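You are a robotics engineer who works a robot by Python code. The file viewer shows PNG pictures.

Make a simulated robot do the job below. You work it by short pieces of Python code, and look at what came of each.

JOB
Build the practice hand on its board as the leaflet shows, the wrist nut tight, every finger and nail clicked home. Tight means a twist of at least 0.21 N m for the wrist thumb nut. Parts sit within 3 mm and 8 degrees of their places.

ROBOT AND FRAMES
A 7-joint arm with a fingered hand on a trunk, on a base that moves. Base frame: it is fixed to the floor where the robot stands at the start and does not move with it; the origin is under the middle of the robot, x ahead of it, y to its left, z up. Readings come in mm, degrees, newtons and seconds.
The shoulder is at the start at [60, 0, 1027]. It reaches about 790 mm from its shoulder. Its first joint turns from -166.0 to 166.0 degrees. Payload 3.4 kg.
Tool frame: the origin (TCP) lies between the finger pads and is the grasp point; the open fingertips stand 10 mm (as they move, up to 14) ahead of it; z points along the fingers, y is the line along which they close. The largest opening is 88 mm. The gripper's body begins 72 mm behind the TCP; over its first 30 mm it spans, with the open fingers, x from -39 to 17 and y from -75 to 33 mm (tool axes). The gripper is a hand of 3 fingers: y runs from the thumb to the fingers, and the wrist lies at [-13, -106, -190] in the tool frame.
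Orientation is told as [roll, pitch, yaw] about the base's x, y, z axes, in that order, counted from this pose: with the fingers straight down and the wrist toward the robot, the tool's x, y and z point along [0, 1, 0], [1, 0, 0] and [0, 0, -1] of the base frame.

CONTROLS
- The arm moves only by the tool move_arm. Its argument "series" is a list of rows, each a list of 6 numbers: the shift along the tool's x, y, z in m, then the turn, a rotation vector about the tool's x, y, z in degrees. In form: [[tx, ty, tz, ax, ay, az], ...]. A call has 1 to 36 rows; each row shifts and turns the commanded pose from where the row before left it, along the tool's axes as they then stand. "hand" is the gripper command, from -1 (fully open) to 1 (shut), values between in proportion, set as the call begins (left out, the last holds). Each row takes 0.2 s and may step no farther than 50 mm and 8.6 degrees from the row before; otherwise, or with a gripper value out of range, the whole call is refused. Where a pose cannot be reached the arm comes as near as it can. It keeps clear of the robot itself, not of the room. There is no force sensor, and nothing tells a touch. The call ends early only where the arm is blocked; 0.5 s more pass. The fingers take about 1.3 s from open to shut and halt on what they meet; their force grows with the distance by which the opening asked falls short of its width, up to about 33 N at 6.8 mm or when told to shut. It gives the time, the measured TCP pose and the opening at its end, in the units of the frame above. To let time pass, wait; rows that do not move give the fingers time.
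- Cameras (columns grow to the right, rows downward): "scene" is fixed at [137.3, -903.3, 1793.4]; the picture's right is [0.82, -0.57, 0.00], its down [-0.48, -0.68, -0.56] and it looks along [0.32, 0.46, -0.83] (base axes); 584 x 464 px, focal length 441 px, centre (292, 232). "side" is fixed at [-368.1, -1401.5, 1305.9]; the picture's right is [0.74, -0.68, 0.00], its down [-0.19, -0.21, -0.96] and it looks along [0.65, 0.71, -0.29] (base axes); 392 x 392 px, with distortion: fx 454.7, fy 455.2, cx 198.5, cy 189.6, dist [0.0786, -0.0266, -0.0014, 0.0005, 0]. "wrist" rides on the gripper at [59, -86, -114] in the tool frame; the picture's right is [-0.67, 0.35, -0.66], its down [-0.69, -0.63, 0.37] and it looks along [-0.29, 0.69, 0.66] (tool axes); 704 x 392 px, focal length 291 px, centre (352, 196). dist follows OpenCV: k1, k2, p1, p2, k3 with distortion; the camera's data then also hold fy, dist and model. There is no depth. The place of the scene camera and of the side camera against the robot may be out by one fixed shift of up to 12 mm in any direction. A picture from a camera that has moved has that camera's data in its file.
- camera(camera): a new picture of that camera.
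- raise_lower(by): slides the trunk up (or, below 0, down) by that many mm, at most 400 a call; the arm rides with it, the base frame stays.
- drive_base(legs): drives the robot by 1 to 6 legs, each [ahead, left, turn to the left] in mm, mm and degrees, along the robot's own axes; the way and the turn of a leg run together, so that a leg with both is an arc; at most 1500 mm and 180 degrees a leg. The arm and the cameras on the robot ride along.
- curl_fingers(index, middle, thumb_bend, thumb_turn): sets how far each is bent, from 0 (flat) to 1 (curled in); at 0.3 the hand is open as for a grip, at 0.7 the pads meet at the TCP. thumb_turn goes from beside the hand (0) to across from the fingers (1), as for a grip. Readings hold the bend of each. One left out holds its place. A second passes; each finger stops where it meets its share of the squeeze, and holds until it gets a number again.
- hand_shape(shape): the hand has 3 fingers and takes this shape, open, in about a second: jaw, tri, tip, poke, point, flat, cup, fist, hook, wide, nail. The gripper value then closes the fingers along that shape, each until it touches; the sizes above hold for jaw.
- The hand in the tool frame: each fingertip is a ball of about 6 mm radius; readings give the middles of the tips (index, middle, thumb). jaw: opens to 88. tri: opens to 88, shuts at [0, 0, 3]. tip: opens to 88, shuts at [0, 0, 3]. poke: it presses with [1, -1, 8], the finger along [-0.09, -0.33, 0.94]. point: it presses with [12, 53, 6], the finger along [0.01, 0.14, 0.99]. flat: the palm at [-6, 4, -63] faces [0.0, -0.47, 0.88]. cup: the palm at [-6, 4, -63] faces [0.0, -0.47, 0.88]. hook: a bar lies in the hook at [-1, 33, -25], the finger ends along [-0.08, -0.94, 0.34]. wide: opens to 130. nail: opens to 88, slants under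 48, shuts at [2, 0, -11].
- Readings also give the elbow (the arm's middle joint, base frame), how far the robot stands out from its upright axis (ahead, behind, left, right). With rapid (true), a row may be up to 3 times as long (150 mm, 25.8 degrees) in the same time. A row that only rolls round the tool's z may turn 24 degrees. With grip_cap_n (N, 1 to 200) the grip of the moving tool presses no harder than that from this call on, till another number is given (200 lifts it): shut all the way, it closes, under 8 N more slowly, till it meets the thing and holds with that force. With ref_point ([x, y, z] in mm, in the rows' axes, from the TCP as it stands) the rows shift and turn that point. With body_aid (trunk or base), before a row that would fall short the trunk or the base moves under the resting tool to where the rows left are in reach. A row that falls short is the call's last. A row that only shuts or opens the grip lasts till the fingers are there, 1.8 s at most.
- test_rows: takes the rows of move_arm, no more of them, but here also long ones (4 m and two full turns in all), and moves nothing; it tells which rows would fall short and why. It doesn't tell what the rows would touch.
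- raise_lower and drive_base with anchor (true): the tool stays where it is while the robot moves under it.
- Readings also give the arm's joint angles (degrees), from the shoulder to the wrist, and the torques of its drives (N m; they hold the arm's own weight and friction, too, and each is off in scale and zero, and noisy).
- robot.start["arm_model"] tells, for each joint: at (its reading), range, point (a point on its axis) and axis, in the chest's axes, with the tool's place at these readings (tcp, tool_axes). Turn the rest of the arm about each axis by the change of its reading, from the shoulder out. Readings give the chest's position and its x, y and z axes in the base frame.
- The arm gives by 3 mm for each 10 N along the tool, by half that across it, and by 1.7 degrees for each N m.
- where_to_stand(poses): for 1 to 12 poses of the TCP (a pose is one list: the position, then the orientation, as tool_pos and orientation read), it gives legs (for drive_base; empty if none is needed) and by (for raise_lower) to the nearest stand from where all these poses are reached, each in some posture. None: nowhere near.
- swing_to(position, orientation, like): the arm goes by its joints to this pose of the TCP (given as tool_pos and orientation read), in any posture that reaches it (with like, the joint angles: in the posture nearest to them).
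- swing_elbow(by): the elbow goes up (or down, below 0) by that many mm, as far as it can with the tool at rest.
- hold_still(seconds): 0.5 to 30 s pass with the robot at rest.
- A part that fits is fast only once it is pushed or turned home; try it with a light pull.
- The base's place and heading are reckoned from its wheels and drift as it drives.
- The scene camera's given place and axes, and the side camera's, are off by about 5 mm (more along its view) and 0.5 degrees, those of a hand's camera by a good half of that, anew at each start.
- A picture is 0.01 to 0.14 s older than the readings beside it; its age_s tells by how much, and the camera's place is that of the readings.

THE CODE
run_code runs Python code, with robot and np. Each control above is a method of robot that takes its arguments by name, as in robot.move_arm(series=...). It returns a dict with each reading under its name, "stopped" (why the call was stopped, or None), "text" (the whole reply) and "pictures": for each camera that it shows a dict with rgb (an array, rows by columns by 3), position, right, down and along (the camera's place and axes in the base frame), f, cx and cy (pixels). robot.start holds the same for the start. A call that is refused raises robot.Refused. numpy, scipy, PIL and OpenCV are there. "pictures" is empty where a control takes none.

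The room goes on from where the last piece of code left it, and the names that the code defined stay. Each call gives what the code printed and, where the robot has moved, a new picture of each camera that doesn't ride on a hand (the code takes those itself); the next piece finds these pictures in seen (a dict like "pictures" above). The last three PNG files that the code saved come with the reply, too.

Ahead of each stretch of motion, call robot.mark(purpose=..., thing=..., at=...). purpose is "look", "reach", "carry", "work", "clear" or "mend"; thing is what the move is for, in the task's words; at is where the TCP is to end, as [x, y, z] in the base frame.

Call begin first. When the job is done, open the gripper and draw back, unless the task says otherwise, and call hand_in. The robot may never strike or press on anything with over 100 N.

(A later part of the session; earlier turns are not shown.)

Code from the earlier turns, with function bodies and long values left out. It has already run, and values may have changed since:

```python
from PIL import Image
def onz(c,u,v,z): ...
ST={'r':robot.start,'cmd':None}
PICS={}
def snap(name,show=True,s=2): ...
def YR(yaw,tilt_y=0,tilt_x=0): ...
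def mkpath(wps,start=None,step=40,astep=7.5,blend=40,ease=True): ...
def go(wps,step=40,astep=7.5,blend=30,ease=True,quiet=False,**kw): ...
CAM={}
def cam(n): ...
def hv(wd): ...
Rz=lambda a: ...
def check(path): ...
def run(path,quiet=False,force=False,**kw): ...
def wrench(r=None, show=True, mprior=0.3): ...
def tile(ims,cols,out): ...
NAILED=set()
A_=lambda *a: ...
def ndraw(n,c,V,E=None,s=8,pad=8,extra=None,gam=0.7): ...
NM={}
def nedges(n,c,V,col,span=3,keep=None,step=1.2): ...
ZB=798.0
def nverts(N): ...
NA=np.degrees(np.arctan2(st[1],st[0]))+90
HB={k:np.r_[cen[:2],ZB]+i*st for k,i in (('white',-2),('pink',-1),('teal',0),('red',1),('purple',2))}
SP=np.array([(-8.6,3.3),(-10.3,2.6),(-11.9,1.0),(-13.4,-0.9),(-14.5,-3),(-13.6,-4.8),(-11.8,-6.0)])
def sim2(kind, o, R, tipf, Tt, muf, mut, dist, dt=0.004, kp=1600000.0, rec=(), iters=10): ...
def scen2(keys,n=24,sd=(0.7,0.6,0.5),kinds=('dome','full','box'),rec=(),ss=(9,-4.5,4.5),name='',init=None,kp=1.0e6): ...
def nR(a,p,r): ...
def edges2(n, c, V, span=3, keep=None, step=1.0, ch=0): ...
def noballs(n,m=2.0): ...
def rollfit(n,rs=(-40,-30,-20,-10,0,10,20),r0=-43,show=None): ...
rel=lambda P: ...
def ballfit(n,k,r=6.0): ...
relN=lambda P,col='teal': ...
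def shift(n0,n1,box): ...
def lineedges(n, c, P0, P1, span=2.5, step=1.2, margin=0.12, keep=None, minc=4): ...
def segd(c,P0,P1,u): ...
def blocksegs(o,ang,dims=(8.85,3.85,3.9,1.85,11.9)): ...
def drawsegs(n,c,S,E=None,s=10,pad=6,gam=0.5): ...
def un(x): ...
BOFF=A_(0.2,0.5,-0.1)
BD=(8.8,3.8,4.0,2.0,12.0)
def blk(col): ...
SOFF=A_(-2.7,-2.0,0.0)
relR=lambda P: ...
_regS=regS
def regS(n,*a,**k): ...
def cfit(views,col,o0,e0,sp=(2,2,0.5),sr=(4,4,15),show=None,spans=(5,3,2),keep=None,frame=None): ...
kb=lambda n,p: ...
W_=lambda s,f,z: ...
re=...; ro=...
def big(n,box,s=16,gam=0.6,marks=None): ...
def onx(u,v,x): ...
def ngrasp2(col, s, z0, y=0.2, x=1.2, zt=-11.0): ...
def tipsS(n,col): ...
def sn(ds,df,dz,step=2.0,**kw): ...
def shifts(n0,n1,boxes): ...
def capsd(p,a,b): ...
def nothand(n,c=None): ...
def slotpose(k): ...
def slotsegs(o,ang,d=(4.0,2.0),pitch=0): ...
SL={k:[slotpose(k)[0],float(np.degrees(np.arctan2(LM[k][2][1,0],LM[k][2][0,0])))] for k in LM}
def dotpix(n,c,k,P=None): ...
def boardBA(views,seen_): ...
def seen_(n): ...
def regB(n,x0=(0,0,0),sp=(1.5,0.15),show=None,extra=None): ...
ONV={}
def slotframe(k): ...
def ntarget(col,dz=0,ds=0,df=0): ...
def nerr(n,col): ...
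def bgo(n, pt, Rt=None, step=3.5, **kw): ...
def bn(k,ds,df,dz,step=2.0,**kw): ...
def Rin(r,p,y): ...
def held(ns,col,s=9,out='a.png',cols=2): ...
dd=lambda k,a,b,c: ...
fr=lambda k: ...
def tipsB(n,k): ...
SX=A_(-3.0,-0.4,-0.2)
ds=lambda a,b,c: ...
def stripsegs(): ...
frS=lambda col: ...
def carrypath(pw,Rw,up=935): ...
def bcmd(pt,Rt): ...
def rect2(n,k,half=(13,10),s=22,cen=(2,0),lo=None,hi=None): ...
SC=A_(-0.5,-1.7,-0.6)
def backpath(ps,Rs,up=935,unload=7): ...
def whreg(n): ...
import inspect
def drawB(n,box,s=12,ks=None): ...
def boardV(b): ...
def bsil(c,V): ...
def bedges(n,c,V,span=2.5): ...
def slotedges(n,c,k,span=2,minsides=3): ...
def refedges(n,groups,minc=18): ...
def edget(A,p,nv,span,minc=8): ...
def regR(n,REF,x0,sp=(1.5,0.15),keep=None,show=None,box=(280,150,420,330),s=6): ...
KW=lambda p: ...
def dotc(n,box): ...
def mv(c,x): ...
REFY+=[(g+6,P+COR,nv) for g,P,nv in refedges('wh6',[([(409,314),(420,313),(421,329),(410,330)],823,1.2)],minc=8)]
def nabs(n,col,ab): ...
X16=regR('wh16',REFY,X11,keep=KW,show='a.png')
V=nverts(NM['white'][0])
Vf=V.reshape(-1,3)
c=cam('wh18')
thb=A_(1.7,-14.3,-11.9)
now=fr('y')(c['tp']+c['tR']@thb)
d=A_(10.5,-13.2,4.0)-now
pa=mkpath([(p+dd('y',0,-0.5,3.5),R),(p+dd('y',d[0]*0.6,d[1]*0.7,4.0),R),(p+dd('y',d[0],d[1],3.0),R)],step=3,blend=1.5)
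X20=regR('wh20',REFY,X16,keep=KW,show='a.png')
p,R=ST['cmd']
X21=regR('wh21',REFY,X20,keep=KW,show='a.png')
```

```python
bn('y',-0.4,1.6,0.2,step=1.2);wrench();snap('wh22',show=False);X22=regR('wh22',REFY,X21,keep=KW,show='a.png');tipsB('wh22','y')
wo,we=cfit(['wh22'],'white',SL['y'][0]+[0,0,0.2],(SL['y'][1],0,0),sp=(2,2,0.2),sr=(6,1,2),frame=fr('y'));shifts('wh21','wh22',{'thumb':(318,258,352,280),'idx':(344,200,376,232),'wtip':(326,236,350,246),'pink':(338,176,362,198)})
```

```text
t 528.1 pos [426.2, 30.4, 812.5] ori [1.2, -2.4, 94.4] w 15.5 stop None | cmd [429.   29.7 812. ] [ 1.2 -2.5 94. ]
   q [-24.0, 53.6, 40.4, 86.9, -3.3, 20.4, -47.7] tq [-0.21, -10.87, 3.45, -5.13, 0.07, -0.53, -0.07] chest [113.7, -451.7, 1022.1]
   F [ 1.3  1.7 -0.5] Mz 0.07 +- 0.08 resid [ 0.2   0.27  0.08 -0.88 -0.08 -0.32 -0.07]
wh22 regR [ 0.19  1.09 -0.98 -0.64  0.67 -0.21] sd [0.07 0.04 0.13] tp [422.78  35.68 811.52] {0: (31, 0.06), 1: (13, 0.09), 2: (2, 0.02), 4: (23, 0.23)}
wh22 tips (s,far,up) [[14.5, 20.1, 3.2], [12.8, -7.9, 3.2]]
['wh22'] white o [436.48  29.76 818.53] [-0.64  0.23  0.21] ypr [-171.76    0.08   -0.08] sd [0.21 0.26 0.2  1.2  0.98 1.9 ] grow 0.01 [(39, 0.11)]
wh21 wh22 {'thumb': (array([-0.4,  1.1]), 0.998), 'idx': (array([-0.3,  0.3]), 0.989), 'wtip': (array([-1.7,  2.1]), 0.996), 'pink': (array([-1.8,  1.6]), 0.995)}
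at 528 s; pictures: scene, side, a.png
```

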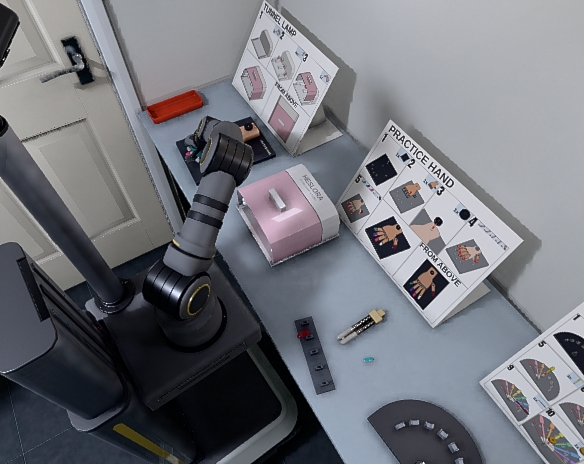

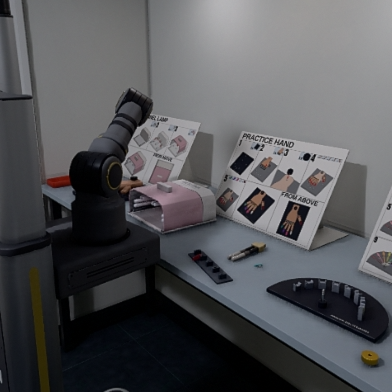

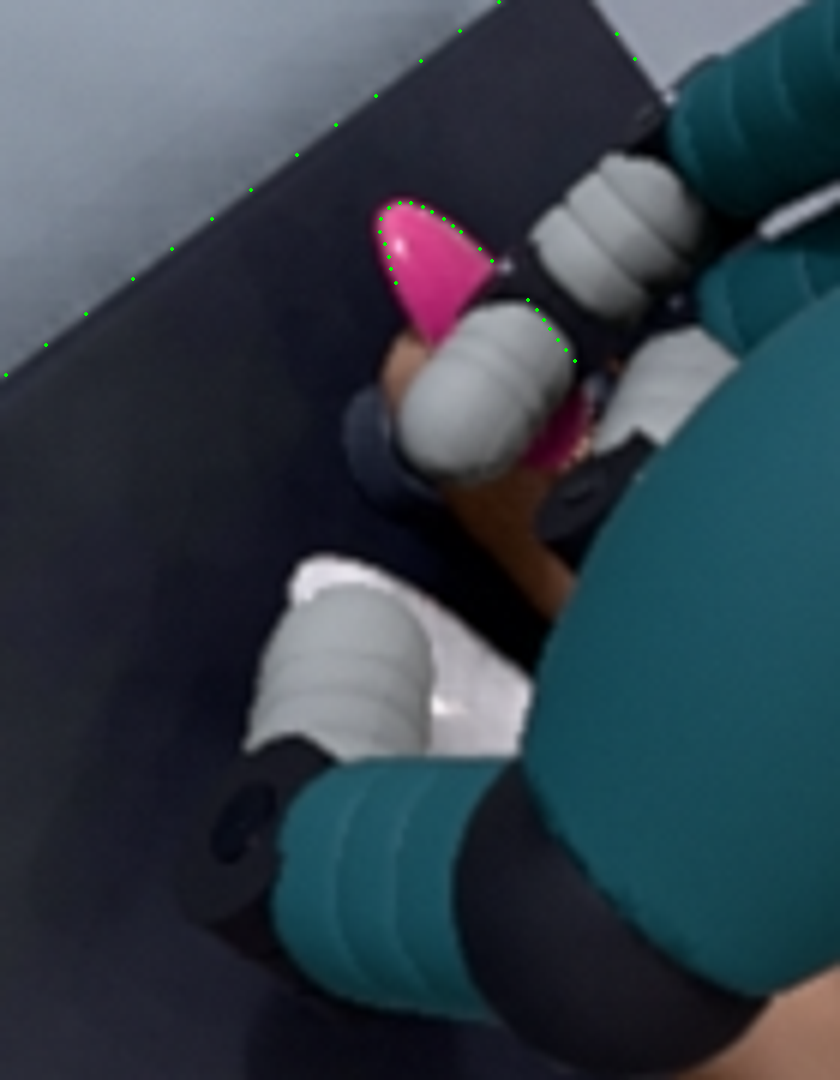

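```python
p,R=ST['cmd'];pz=A_(440.2,27.5,817.1)+dd('y',0.0,1.2,0.6)
robot.mark(purpose='work',thing='press the white nail home',at=[float(v) for v in (pz-[0,0,8]).round(0)])
go([(p+dd('y',0,-3.0,0.5),R),(p+dd('y',0,-4.0,5),R),(p+dd('y',-1,-3.5,8.5),R)],step=3.5,blend=1.5,quiet=True)
p,R=ST['cmd'];run(mkpath([(pz+[0,0,3],R),(pz,R)],step=3,blend=1.5),hand=hv(2.5));wrench();snap('wh23',show=False);X23=regR('wh23',REFY,X16,keep=KW);tipsB('wh23','y')
wo,we=cfit(['wh23'],'white',SL['y'][0]+[0,0,0.2],(SL['y'][1],0,0),sp=(2,2,0.2),sr=(6,1,2),frame=fr('y'))
bn('y',0,0,-7.0,step=2.5);wrench();snap('wh24',show=False);X24=regR('wh24',REFY,X16,keep=KW,show='a.png');tipsB('wh24','y')
wo,we=cfit(['wh24'],'white',SL['y'][0]+[0,0,0.2],(SL['y'][1],0,0),sp=(2,2,0.2),sr=(6,1,2),frame=fr('y'))
```

```text
t 531.0 pos [438.4, 29.8, 817.4] ori [1.1, -2.3, 94.4] w 2.7 stop None | cmd [440.2  28.7 817.7] [ 1.2 -2.5 94. ]
   q [-23.3, 54.0, 40.8, 85.0, -3.4, 22.4, -48.4] tq [-0.7, -10.81, 3.28, -4.44, 0.09, -0.17, 0.03] chest [113.9, -451.6, 1022.1]
   F [-0.   0.4 -0.7] Mz -0.03 +- 0.08 resid [-0.29  0.44 -0.11 -0.16 -0.07  0.04  0.03]
wh23 regR [-0.53  0.82 -0.58 -0.36 -0.45 -0.2 ] sd [0.05 0.04 0.09] tp [433.57  35.82 816.81] {0: (33, 0.07), 1: (16, 0.06), 2: (5, 0.1), 3: (7, 0.26), 4: (29, 0.17), 5: (20, 0.17)}
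wh23 tips (s,far,up) [[4.6, 13.4, 8.7], [3.6, -2.0, 10.3]]
['wh23'] white o [435.79  30.03 818.52] [0.03 0.56 0.19] ypr [-172.03    0.16    1.01] sd [0.17 0.27 0.2  1.33 0.99 1.37] grow -0.05 [(50, 0.14)]
t 532.3 pos [439.2, 28.3, 814.2] ori [1.0, -2.5, 94.3] w 3.6 stop None | cmd [440.2  28.7 810.7] [ 1.2 -2.5 94. ]
   q [-23.4, 54.6, 40.6, 84.8, -3.6, 22.0, -48.6] tq [-0.85, -7.89, 1.61, -2.33, -0.15, -0.28, -0.08] chest [114.5, -450.8, 1022.3]
   F [ 0.8  3.6 -9.6] Mz -0.03 +- 0.08 resid [-0.44  3.47 -1.76  1.9  -0.31 -0.07 -0.08]
wh24 regR [-1.    1.85  0.01 -0.61 -0.43 -0.18] sd [0.05 0.04 0.12] tp [434.23  35.63 814.45] {0: (32, 0.04), 1: (16, 0.07), 2: (5, 0.08), 4: (31, 0.32), 5: (19, 0.23)}
wh24 tips (s,far,up) [[4.0, 13.2, 6.3], [2.6, -0.8, 9.3]]
['wh24'] white o [435.96  30.62 818.52] [-0.19  1.14  0.2 ] ypr [-172.17    0.15    1.59] sd [0.17 0.28 0.2  1.36 0.98 1.41] grow -0.06 [(51, 0.16)]
at 532 s; pictures: scene, side, a.png
```

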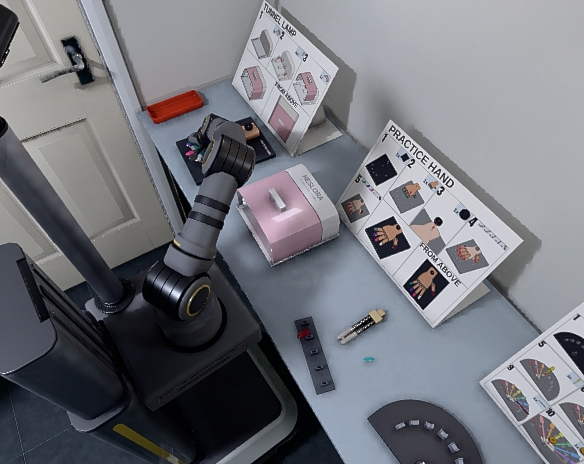

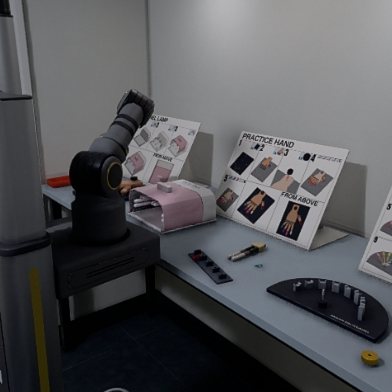

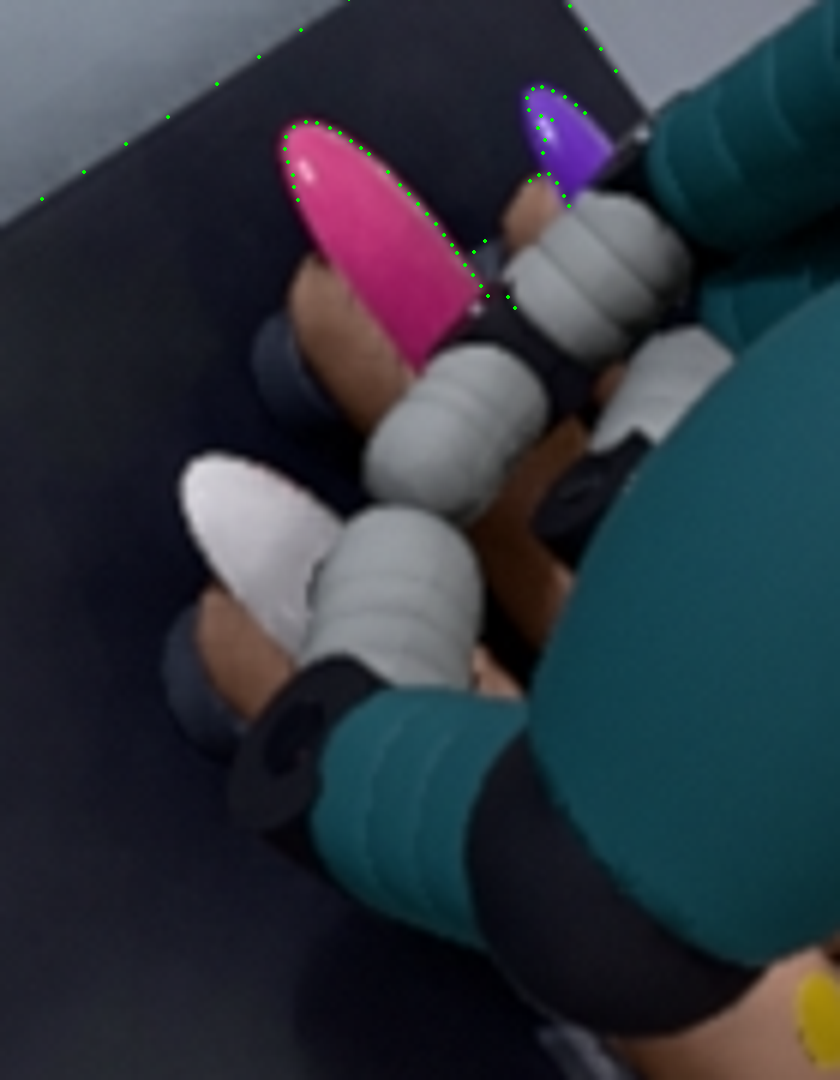

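```python
bn('y',0,-0.3,-2.4,step=2.0);wrench();snap('wh25',show=False);X25=regR('wh25',REFY,X16,keep=KW,show='a.png');tipsB('wh25','y')
wo,we=cfit(['wh25'],'white',SL['y'][0]+[0,0,0.2],(SL['y'][1],0,0),sp=(2,2,0.2),sr=(6,1,2),frame=fr('y'))
```

```text
t 533.5 pos [438.9, 28.5, 814.5] ori [1.1, -2.5, 94.2] w 3.1 stop None | cmd [440.2  28.4 808.3] [ 1.2 -2.5 94. ]
   q [-23.2, 54.5, 40.7, 84.9, -3.6, 21.9, -48.7] tq [-0.66, -5.47, -0.38, -1.45, -0.45, -0.02, -0.15] chest [114.1, -451.1, 1022.2]
   F [  1.8   3.8 -15.3] Mz -0.01 +- 0.08 resid [-0.25  5.93 -3.71  2.78 -0.6   0.2  -0.15]
wh25 regR [-0.72  1.42 -0.39 -0.51 -0.46 -0.12] sd [0.05 0.04 0.12] tp [434.41  34.8  814.91] {0: (31, 0.03), 1: (16, 0.07), 2: (5, 0.06), 4: (31, 0.29), 5: (19, 0.25)}
wh25 tips (s,far,up) [[3.9, 12.3, 6.8], [2.3, -1.7, 8.1]]
['wh25'] white o [435.97  30.41 818.52] [-0.19  0.92  0.19] ypr [-172.64    0.13    1.88] sd [0.17 0.26 0.2  1.31 0.98 1.4 ] grow -0.07 [(53, 0.16)]
at 533 s; pictures: scene, side, a.png
```

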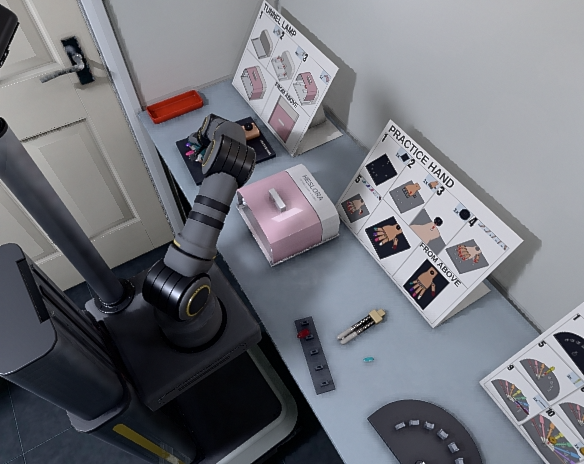

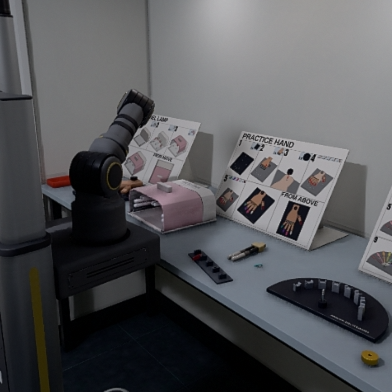

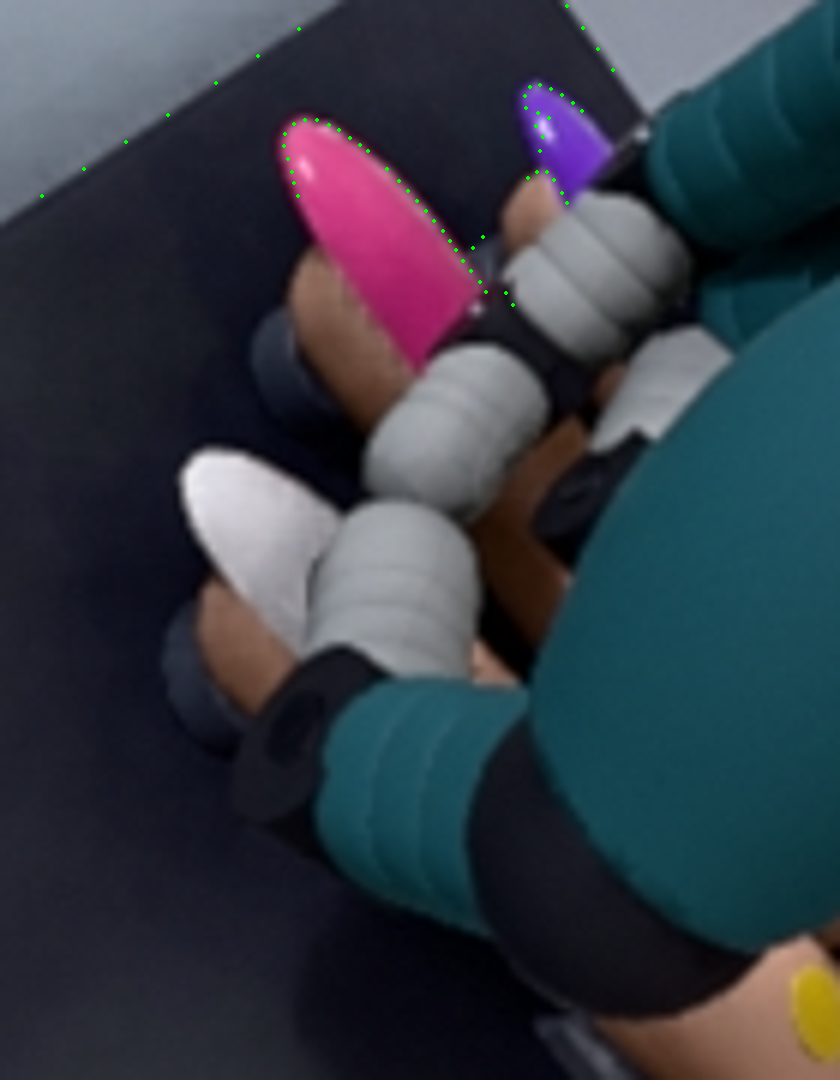

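```python
NAILED.add('y');ONV['white']=nverts(NM['white'][0])@nR(-172.3,0.1,1.2).T+A_(435.9,30.1,818.5)
print({k:np.round(v,1).tolist() for k,v in HB.items()},NA,ZB,BOFF,BD,ro,re)
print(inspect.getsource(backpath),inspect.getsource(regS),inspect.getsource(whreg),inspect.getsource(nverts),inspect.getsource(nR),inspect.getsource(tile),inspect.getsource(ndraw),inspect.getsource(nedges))
print({k:np.round(v[0],2).tolist() for k,v in NM.items()})
print([n for n in PICS][-140:])
```

```text
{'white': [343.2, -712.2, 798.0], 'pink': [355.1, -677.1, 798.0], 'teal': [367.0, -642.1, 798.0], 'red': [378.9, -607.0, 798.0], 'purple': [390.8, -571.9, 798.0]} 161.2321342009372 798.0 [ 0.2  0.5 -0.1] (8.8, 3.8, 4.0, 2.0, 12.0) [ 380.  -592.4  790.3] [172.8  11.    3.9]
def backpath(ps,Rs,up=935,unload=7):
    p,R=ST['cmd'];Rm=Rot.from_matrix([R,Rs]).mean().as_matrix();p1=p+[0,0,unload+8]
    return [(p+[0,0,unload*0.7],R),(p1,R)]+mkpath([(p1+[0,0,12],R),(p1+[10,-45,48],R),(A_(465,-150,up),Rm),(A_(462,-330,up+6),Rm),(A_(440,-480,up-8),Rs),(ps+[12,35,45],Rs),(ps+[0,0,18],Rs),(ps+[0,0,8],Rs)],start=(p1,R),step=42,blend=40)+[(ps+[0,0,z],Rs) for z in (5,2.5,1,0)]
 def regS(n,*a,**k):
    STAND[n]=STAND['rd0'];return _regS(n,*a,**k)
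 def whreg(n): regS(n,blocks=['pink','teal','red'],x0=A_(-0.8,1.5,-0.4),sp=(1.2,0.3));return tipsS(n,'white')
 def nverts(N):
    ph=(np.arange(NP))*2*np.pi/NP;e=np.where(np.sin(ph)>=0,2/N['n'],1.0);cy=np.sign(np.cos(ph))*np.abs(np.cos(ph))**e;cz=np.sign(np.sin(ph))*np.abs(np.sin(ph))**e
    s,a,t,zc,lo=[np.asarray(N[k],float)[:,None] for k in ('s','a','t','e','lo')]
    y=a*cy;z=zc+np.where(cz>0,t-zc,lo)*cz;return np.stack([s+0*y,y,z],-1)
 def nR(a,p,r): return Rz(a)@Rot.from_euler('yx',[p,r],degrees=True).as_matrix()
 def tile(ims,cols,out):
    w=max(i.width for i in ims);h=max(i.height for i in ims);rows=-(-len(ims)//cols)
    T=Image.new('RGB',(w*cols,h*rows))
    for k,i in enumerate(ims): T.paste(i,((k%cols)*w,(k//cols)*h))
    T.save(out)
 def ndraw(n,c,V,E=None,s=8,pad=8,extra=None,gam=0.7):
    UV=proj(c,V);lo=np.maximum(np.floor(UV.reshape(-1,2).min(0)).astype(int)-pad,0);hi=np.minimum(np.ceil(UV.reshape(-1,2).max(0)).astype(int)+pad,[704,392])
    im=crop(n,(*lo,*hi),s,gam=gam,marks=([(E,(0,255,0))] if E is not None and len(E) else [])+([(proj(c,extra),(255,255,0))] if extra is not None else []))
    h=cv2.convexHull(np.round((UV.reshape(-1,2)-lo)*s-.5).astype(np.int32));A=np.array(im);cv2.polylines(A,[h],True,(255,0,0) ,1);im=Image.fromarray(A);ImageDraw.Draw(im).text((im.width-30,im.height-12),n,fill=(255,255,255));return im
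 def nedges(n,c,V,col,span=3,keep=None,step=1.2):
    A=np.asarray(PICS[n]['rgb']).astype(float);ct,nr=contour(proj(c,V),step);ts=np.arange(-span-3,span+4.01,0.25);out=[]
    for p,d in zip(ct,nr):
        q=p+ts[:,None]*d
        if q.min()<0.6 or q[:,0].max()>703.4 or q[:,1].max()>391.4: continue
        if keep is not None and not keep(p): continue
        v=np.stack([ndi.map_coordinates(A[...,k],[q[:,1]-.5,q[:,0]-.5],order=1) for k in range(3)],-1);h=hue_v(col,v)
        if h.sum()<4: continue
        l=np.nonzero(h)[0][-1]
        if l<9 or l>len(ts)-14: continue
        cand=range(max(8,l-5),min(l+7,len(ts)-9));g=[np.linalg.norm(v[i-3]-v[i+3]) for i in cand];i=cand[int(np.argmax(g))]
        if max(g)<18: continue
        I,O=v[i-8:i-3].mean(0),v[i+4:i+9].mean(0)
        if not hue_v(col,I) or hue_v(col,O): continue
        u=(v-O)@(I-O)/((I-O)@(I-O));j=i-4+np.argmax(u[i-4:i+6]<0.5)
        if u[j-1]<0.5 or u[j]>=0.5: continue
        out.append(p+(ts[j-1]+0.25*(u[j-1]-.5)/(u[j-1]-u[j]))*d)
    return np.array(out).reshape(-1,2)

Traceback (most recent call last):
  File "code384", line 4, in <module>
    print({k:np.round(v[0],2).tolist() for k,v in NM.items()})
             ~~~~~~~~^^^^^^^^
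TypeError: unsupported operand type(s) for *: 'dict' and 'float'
at 533 s; pictures: none, as the robot has not moved
```

```python
print({k:{a:np.round(b,1).tolist() for a,b in NM[k][0].items()} for k in ('red','teal','white')})
print([n for n in PICS][-120:])
ims=[]
for n in [n for n in PICS if n.startswith('rd')][-4:]+['pu0','pu1','pu4','pk0','pk1','wh0']:
    if n not in PICS: continue
    try:
        c=cam(n);V=nverts(NM['red'][0])@nR(*re).T+ro;im=ndraw(n,c,V,None,5,pad=26);ims.append(im.resize((360,int(360*im.height/im.width))))
    except Exception as e: print(n,e)
tile(ims,4,'wa.png')
```

```text
{'red': {'s': [-7.5, -5.8, -3.6, -1.4, 3.1, 8.0, 13.0, 17.0, 19.9, 21.9, 22.8], 'a': [5.1, 7.7, 8.6, 8.8, 8.8, 8.6, 7.9, 6.6, 5.0, 3.0, 1.0], 't': [2.0, 3.6, 4.2, 4.3, 4.3, 4.3, 4.1, 3.7, 3.2, 2.3, 1.3], 'e': [-0.1, -0.1, -0.1, -0.1, -0.1, -0.0, 0.1, 0.3, 0.5, 0.6, 0.7], 'lo': [0.9, 1.6, 1.8, 1.9, 1.9, 1.8, 1.7, 1.4, 1.0, 0.6, 0.2], 'n': 1.9, 'q': [-7.6, 22.9, 8.8, 4.3, -0.1, 0.4, 2.4, 6.3, 0.8, 0.7, 1.9, 1.9, -0.1]}, 'teal': {'s': [-7.6, -6.2, -4.4, -2.5, 0.8, 4.7, 8.5, 11.6, 13.9, 15.4, 16.1], 'a': [3.2, 4.9, 5.5, 5.6, 5.6, 5.4, 4.9, 4.1, 3.0, 1.8, 0.6], 't': [2.2, 3.9, 4.5, 4.6, 4.6, 4.4, 3.9, 3.1, 2.0, 1.0, -0.0], 'e': [-0.2, -0.3, -0.3, -0.3, -0.3, -0.3, -0.3, -0.3, -0.3, -0.4, -0.4], 'lo': [0.7, 1.2, 1.4, 1.4, 1.4, 1.4, 1.2, 1.0, 0.8, 0.5, 0.1], 'n': 1.7, 'q': [-7.8, 16.2, 5.6, 4.6, -0.3, 0.4, 2.2, 5.3, 1.2, -0.4, 1.7, 1.4, -0.2]}, 'white': {'s': [-7.5, -6.0, -4.0, -2.0, 2.9, 7.2, 11.5, 15.0, 17.6, 19.4, 20.1], 'a': [4.0, 6.1, 6.8, 6.9, 6.9, 6.8, 6.1, 5.1, 3.7, 2.2, 0.7], 't': [2.0, 3.8, 4.4, 4.5, 4.5, 4.4, 4.1, 3.5, 2.7, 1.8, 0.8], 'e': [-0.1, 0.0, 0.1, 0.1, 0.1, 0.1, 0.1, 0.1, 0.1, 0.1, 0.1], 'lo': [1.0, 1.8, 2.1, 2.1, 2.1, 2.1, 1.9, 1.6, 1.1, 0.7, 0.2], 'n':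 1.7, 'q': [-7.6, 20.2, 6.9, 4.5, 0.1, 0.4, 2.1, 5.6, 0.9, 0.1, 1.7, 2.1, -0.1]}}
['b10', 'b11', 'b12', 'b12p', 'b13', 'b14', 'b15', 'k0', 'k1', 'k2', 'k3', 'k4', 'k5', 'k6', 'k7', 'k8', 'k9', 'k10', 'k11', 'k11p', 'k12', 'tl0', 'tl1', 'tl2', 'tl3', 'tl4', 'tl5', 'tl6', 'tl7', 'tl8', 'tl9', 'tl10', 'tl11', 'tl12', 'tl13', 'tl14', 'tl15', 'rd0', 'rd1', 'rd2', 'rd3', 'rd4', 'rd5', 'rd6', 'rd7', 'rd8', 'rd9', 'rd10', 'rd11', 'rd12', 'ns0', 'ns1', 'pu0', 'pu1', 'pu2', 'pu3', 'pu4', 'pu5', 'pu6', 'pu7', 'pu8', 'pu9', 'pu10', 'pu11', 'pu12', 'pu13', 'pu14', 'pu15', 'pu16', 'pu17', 'pu18', 'pu19', 'pu20', 'pu21', 'pu22', 'pu23', 'pu24', 'pk0', 'pk1', 'pk2', 'pk3', 'pk4', 'pk5', 'pk6', 'pk7', 'pk8', 'pk9', 'pk10', 'pk11', 'pk12', 'pk13', 'pk14', 'pk15', 'pk16', 'wh0', 'wh1', 'wh2', 'wh3', 'wh4', 'wh5', 'wh6', 'wh7', 'wh8', 'wh9', 'wh10', 'wh11', 'wh12', 'wh13', 'wh14', 'wh15', 'wh16', 'wh17', 'wh18', 'wh19', 'wh20', 'wh21', 'wh22', 'wh23', 'wh24', 'wh25']
at 533 s; pictures: wa.png
```

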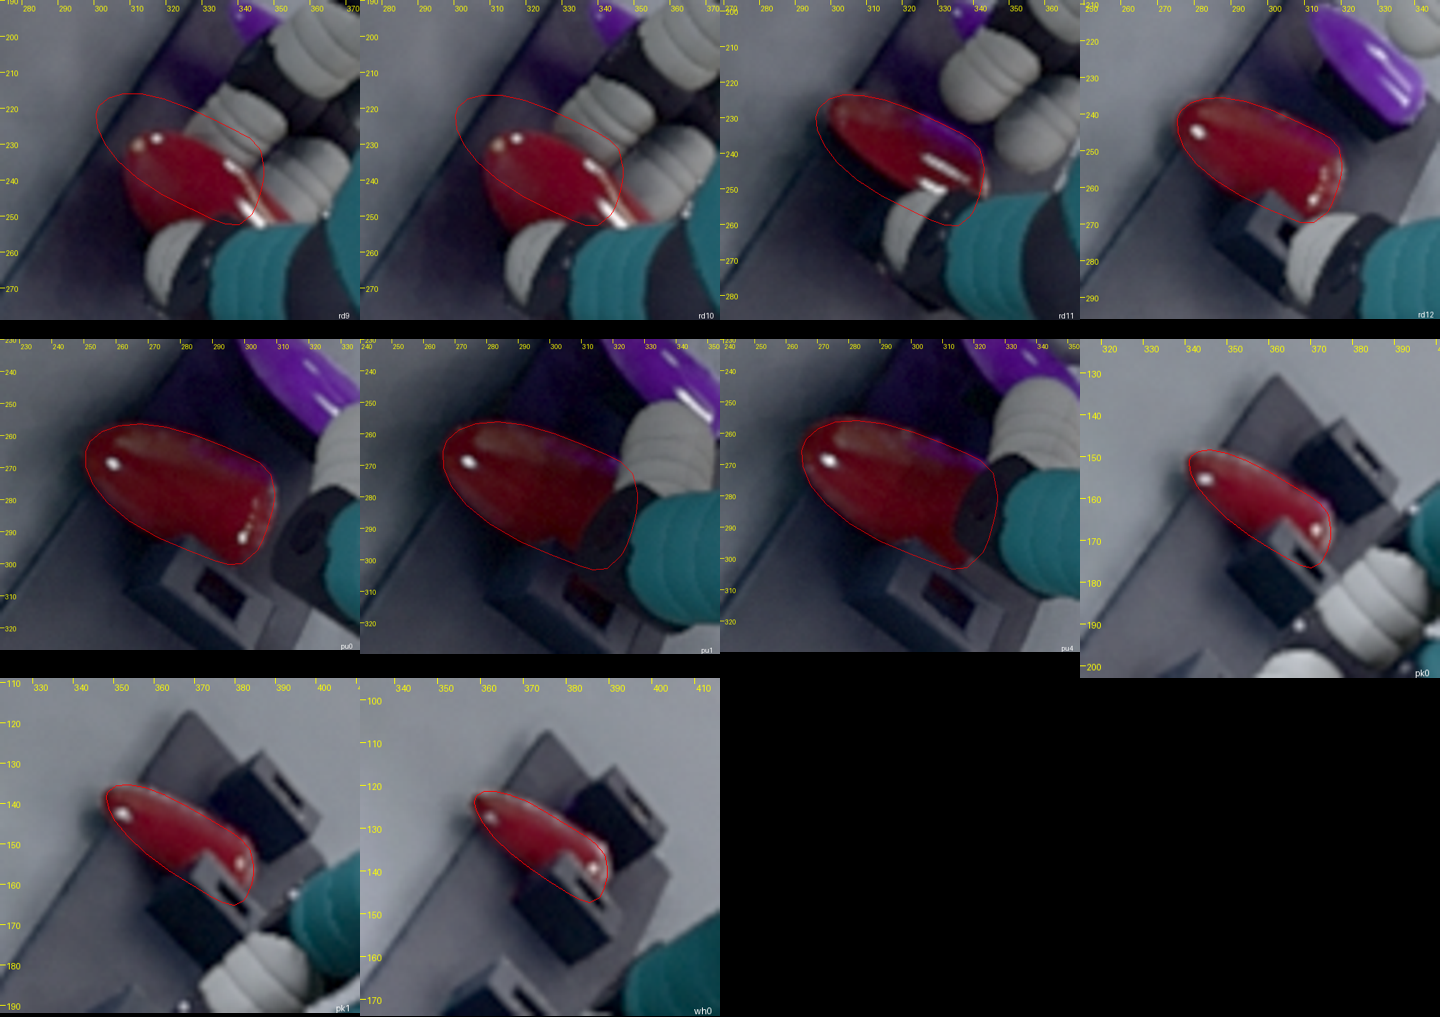

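```python
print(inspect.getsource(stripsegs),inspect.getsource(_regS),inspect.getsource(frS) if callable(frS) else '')
print(SOFF,SP if np.size(SP)<30 else '',SX if np.size(SX)<30 else '')
ims=[]
for n in ['ns0','ns1','pu0','wh15']:
    ims.append(Image.fromarray((255*(PICS[n]['rgb'][170:330,270:430]/255.)**0.7).astype(np.uint8)).resize((720,720),Image.BICUBIC));print(n,PICS[n]['tips'].tolist(),PICS[n]['width'])
tile(ims,2,'wa.png')
```

```text
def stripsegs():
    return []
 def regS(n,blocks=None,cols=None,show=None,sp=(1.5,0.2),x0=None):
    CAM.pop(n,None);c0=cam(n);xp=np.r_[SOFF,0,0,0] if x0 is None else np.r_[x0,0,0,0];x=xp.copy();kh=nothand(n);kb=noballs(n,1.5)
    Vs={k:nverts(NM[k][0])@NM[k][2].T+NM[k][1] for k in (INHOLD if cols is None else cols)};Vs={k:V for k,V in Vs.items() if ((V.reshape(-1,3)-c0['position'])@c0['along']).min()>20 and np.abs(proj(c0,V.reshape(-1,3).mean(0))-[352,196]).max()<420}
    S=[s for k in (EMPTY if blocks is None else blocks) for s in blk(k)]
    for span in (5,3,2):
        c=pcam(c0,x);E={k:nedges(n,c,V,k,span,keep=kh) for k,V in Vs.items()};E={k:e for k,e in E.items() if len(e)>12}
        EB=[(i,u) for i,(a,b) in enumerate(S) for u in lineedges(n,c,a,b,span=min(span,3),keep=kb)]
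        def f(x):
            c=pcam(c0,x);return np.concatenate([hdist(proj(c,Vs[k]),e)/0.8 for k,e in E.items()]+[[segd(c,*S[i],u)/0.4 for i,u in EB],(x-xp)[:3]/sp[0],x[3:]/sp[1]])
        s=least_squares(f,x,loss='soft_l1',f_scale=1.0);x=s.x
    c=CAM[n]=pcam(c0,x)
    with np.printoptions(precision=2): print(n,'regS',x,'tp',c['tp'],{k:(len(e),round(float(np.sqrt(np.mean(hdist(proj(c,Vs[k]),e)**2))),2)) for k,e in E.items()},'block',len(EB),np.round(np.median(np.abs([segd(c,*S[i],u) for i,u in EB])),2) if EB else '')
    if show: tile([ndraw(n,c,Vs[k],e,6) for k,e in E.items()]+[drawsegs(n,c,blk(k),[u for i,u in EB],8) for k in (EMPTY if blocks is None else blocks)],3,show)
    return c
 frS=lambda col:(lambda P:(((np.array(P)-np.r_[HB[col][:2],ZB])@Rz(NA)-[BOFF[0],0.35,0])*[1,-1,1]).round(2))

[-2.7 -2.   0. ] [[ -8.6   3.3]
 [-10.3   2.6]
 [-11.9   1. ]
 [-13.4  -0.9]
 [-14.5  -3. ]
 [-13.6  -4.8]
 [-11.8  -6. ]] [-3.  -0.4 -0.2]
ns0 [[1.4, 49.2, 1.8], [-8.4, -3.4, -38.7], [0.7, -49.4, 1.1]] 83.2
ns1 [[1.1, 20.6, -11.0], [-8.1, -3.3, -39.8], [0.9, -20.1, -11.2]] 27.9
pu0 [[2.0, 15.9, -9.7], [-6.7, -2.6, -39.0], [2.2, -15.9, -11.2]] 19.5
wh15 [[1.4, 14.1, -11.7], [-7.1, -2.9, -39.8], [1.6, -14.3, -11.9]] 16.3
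at 533 s; pictures: wa.png
```

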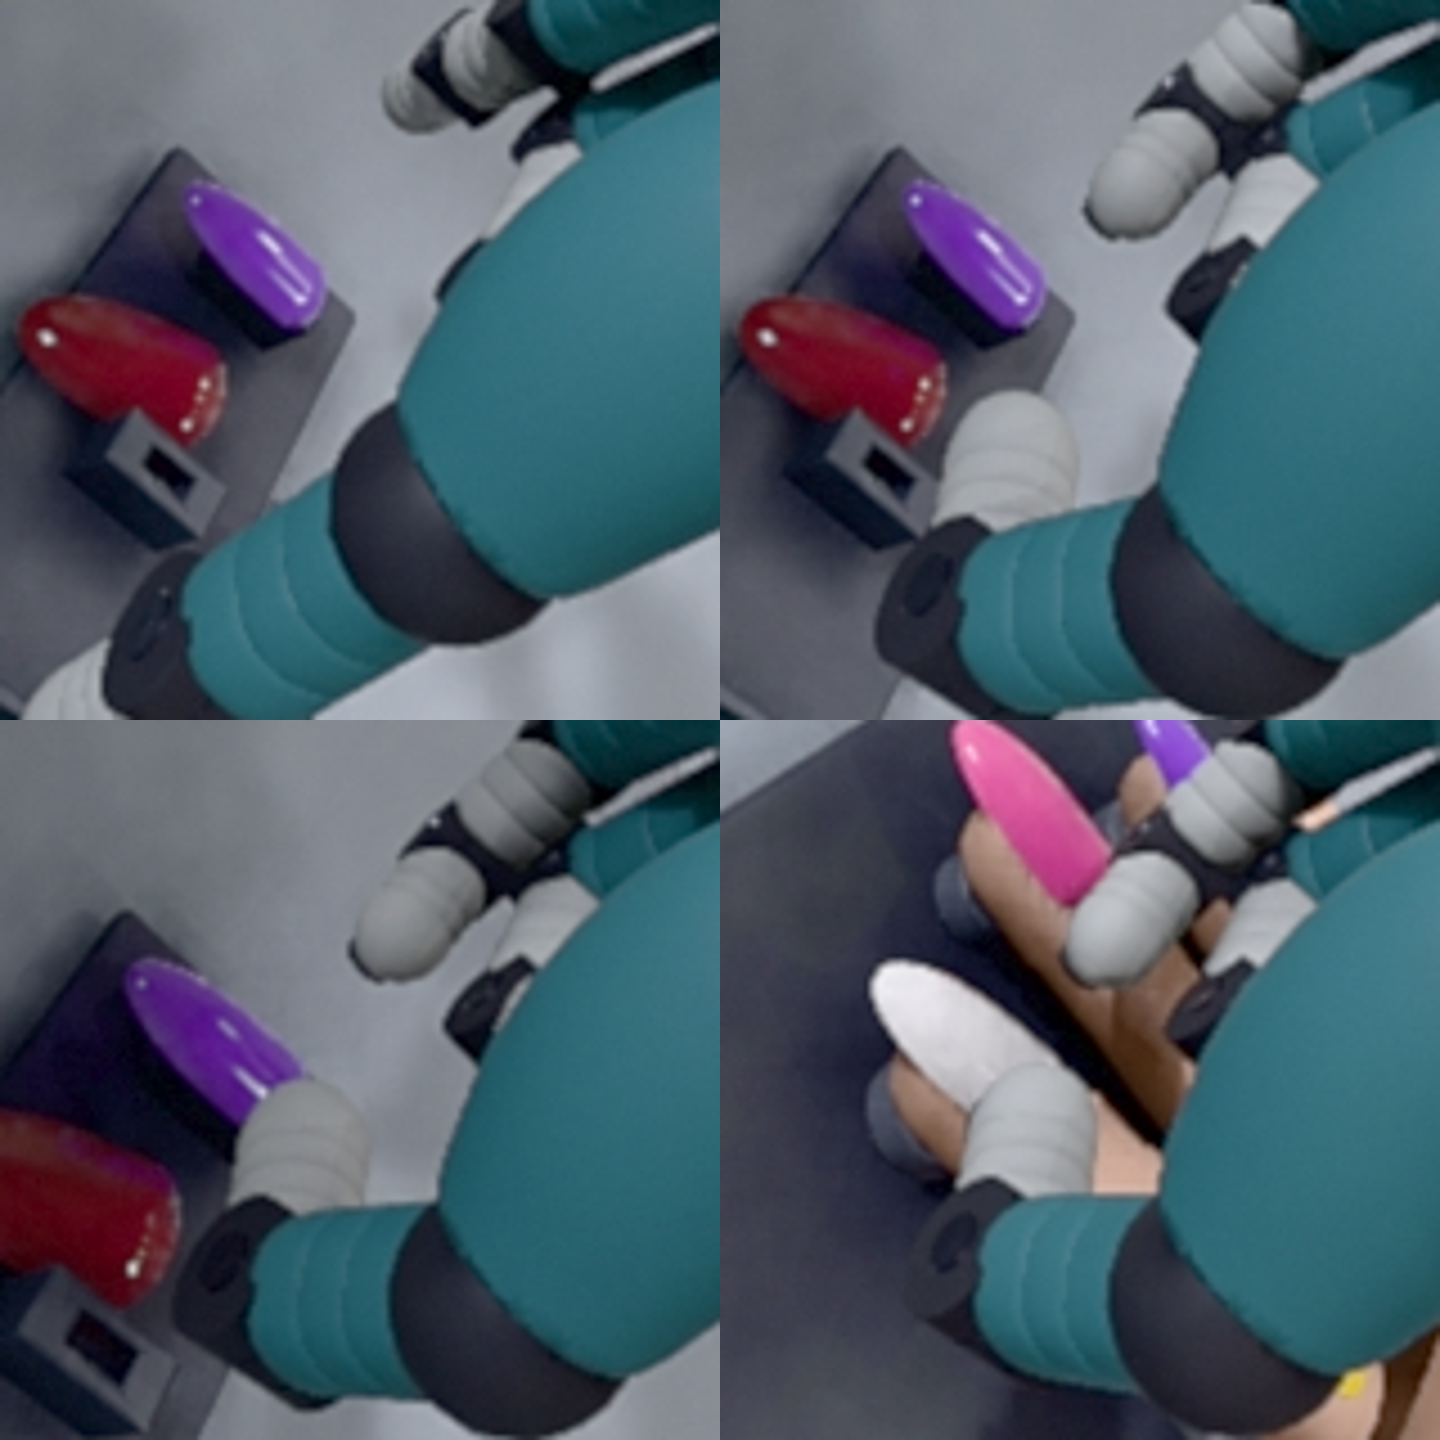

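```python
f=frS('red')
for n,us in (('ns0',[(270+178/4.5,170+146/4.5),(270+356/4.5,170+316/4.5),(270+2/4.5,170+385/4.5),(270+270/4.5,170+500/4.5)]),('pu0',[(270+127/4.5,170+(910-720)/4.5)]),('wh2',[(285,252),(386,102)])):
    print(n,n in CAM,[f(onz(cam(n),*u,786)).tolist() for u in us])
print(f(ro))
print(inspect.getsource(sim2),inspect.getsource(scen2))
ro2,re2=cfit(['pu0','pu1','pk0','pk1','wh0','rd12','ns0'],'red',ro,re,frame=f,keep=lambda n,p:True)
```

```text
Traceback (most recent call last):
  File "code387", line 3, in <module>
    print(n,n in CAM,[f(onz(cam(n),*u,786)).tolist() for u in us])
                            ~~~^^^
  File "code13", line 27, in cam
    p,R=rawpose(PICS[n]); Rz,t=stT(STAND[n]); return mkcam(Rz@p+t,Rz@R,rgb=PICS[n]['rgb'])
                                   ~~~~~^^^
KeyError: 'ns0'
at 533 s; pictures: none, as the robot has not moved
```

```python
regS('ns0',blocks=['red'],cols=['purple'],x0=A_(-0.5,2,-0.5),sp=(2,0.3))
for n,us in (('ns0',[(270+178/4.5,170+146/4.5),(270+356/4.5,170+316/4.5),(270+2/4.5,170+385/4.5),(270+270/4.5,170+500/4.5)]),('pu0',[(270+127/4.5,170+(910-720)/4.5)]),('wh2',[(285,252),(386,102)])):
    print(n,n in CAM,[f(onz(cam(n),*u,786)).tolist() for u in us])
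print(f(ro))
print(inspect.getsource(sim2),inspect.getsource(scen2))
ro2,re2=cfit(['pu0','pu1','pk0','pk1','wh0','rd12','ns0'],'red',ro,re,frame=f)
```

```text
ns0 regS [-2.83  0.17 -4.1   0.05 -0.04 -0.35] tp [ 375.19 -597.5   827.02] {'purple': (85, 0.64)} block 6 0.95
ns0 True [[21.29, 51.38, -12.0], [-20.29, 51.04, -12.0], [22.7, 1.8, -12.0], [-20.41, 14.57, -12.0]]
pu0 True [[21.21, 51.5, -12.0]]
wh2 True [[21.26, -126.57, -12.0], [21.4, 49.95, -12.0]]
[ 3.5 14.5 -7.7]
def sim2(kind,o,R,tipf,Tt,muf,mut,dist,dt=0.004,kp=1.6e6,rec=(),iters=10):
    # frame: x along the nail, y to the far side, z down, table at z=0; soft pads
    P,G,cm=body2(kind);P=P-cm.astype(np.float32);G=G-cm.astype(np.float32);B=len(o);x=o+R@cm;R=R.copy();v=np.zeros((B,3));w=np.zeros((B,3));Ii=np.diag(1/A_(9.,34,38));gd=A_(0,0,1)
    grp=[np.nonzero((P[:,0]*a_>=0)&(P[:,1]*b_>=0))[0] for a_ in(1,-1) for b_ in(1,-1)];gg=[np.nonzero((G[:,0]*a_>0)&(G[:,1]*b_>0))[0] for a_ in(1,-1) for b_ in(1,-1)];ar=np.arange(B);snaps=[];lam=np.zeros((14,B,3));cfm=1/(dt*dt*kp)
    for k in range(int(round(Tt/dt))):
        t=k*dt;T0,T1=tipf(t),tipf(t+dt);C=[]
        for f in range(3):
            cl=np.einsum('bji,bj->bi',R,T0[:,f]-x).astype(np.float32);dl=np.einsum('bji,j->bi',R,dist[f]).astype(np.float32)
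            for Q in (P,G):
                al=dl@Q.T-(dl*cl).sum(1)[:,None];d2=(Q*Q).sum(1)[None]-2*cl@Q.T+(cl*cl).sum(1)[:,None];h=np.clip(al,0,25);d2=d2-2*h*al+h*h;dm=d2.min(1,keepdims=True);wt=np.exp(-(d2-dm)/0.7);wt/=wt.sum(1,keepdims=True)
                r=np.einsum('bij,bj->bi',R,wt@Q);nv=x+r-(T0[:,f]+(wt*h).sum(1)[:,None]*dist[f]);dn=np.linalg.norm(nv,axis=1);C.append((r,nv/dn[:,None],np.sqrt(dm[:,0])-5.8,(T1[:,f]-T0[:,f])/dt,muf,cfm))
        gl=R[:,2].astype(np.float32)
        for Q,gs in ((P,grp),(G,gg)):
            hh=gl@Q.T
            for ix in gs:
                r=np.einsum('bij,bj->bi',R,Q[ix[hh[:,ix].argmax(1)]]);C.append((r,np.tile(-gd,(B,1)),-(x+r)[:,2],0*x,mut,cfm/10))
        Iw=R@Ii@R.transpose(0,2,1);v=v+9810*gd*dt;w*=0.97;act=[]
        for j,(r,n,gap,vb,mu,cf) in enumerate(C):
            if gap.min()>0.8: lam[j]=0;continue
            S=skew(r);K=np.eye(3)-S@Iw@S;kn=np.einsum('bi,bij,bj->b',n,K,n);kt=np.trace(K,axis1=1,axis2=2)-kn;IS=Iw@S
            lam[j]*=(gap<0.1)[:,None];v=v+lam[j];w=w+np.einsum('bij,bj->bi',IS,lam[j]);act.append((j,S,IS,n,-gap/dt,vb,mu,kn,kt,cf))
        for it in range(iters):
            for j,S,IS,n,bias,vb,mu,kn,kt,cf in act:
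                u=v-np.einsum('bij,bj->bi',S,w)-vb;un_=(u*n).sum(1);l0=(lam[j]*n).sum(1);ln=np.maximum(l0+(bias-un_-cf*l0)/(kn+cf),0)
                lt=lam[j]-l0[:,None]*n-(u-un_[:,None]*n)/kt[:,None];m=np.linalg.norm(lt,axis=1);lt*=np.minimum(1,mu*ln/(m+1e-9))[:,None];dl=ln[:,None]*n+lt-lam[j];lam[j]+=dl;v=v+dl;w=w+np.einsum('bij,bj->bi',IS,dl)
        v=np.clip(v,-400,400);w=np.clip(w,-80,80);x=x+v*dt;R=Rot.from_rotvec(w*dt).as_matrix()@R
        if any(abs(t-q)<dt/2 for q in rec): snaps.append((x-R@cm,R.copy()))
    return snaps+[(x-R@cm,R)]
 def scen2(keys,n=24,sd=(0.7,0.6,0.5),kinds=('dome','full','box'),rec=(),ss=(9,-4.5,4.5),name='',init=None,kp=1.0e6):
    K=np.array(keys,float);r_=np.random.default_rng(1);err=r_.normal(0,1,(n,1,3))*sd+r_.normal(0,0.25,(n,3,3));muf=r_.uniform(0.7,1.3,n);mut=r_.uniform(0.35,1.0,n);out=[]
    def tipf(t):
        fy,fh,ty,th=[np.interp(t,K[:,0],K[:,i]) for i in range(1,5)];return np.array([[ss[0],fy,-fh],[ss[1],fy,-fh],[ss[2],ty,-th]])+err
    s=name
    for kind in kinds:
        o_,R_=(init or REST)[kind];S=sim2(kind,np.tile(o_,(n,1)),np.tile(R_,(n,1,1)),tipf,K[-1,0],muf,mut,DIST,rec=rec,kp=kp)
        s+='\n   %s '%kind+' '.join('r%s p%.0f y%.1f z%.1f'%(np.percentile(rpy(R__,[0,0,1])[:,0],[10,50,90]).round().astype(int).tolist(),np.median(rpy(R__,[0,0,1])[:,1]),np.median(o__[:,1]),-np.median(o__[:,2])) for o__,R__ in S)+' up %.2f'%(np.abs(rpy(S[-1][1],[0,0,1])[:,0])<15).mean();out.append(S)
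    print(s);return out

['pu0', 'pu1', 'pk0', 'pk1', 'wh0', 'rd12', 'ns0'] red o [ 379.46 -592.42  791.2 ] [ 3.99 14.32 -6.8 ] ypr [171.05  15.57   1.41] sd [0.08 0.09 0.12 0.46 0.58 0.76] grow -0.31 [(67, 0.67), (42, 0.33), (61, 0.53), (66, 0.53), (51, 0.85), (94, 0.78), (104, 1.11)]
at 533 s; pictures: none, as the robot has not moved
```

```python
ro,re=ro2,re2
def SW(s,far,z): return np.r_[HB['red'][:2],0]+Rz(NA)@[s+BOFF[0],-far+0.35,z]   # strip frame point from red-block coordinates
print(f(SW(1,2,798)))
Rs=YR(79);thv=A_(0.7,-36,2);ps=SW(-14,17.5,815)-Rs@thv+SC
path=backpath(ps,Rs,unload=10);print(len(path),check(path),ps)
robot.mark(purpose='clear',thing='white nail',at=[float(v) for v in path[2][0].round(0)])
run(path[:3],quiet=True)
robot.mark(purpose='reach',thing='red nail',at=[float(v) for v in ps.round(0)])
run(path[3:],hand=hv(58));wrench();snap('re0');print(PICS['re0']['tips'])
```

```text
[1. 2. 0.]
25 (True, 'every row is in reach\nfingertips at the last pose, as now bent (base frame): [[404.0, -553.0, 826.0], [412.0, -565.0, 855.0], [403.0, -567.0, 828.0]]') [ 404.6 -561.7  816.4]
t 540.0 pos [404.7, -560.5, 815.3] ori [-0.3, -0.1, 79.5] w 58.3 stop None | cmd [ 404.6 -561.7  816.4] [ 0.  0. 79.]
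   q [105.9, 45.2, 67.0, 129.0, -11.2, 51.1, -109.9] tq [-0.67, -5.64, 3.24, -2.22, 0.25, 0.15, 0.02] chest [112.8, -452.3, 1022.3]
   F [ 0.2  0.9 -2. ] Mz -0.03 +- 0.06 resid [-0.27  0.42 -0.22  0.36 -0.01 -0.05  0.03]
[[  0.5  34.9  -4.9]
 [ -7.8  -3.6 -39.5]
 [  0.  -36.   -4.8]]
at 540 s; pictures: scene, side, re0.png
```

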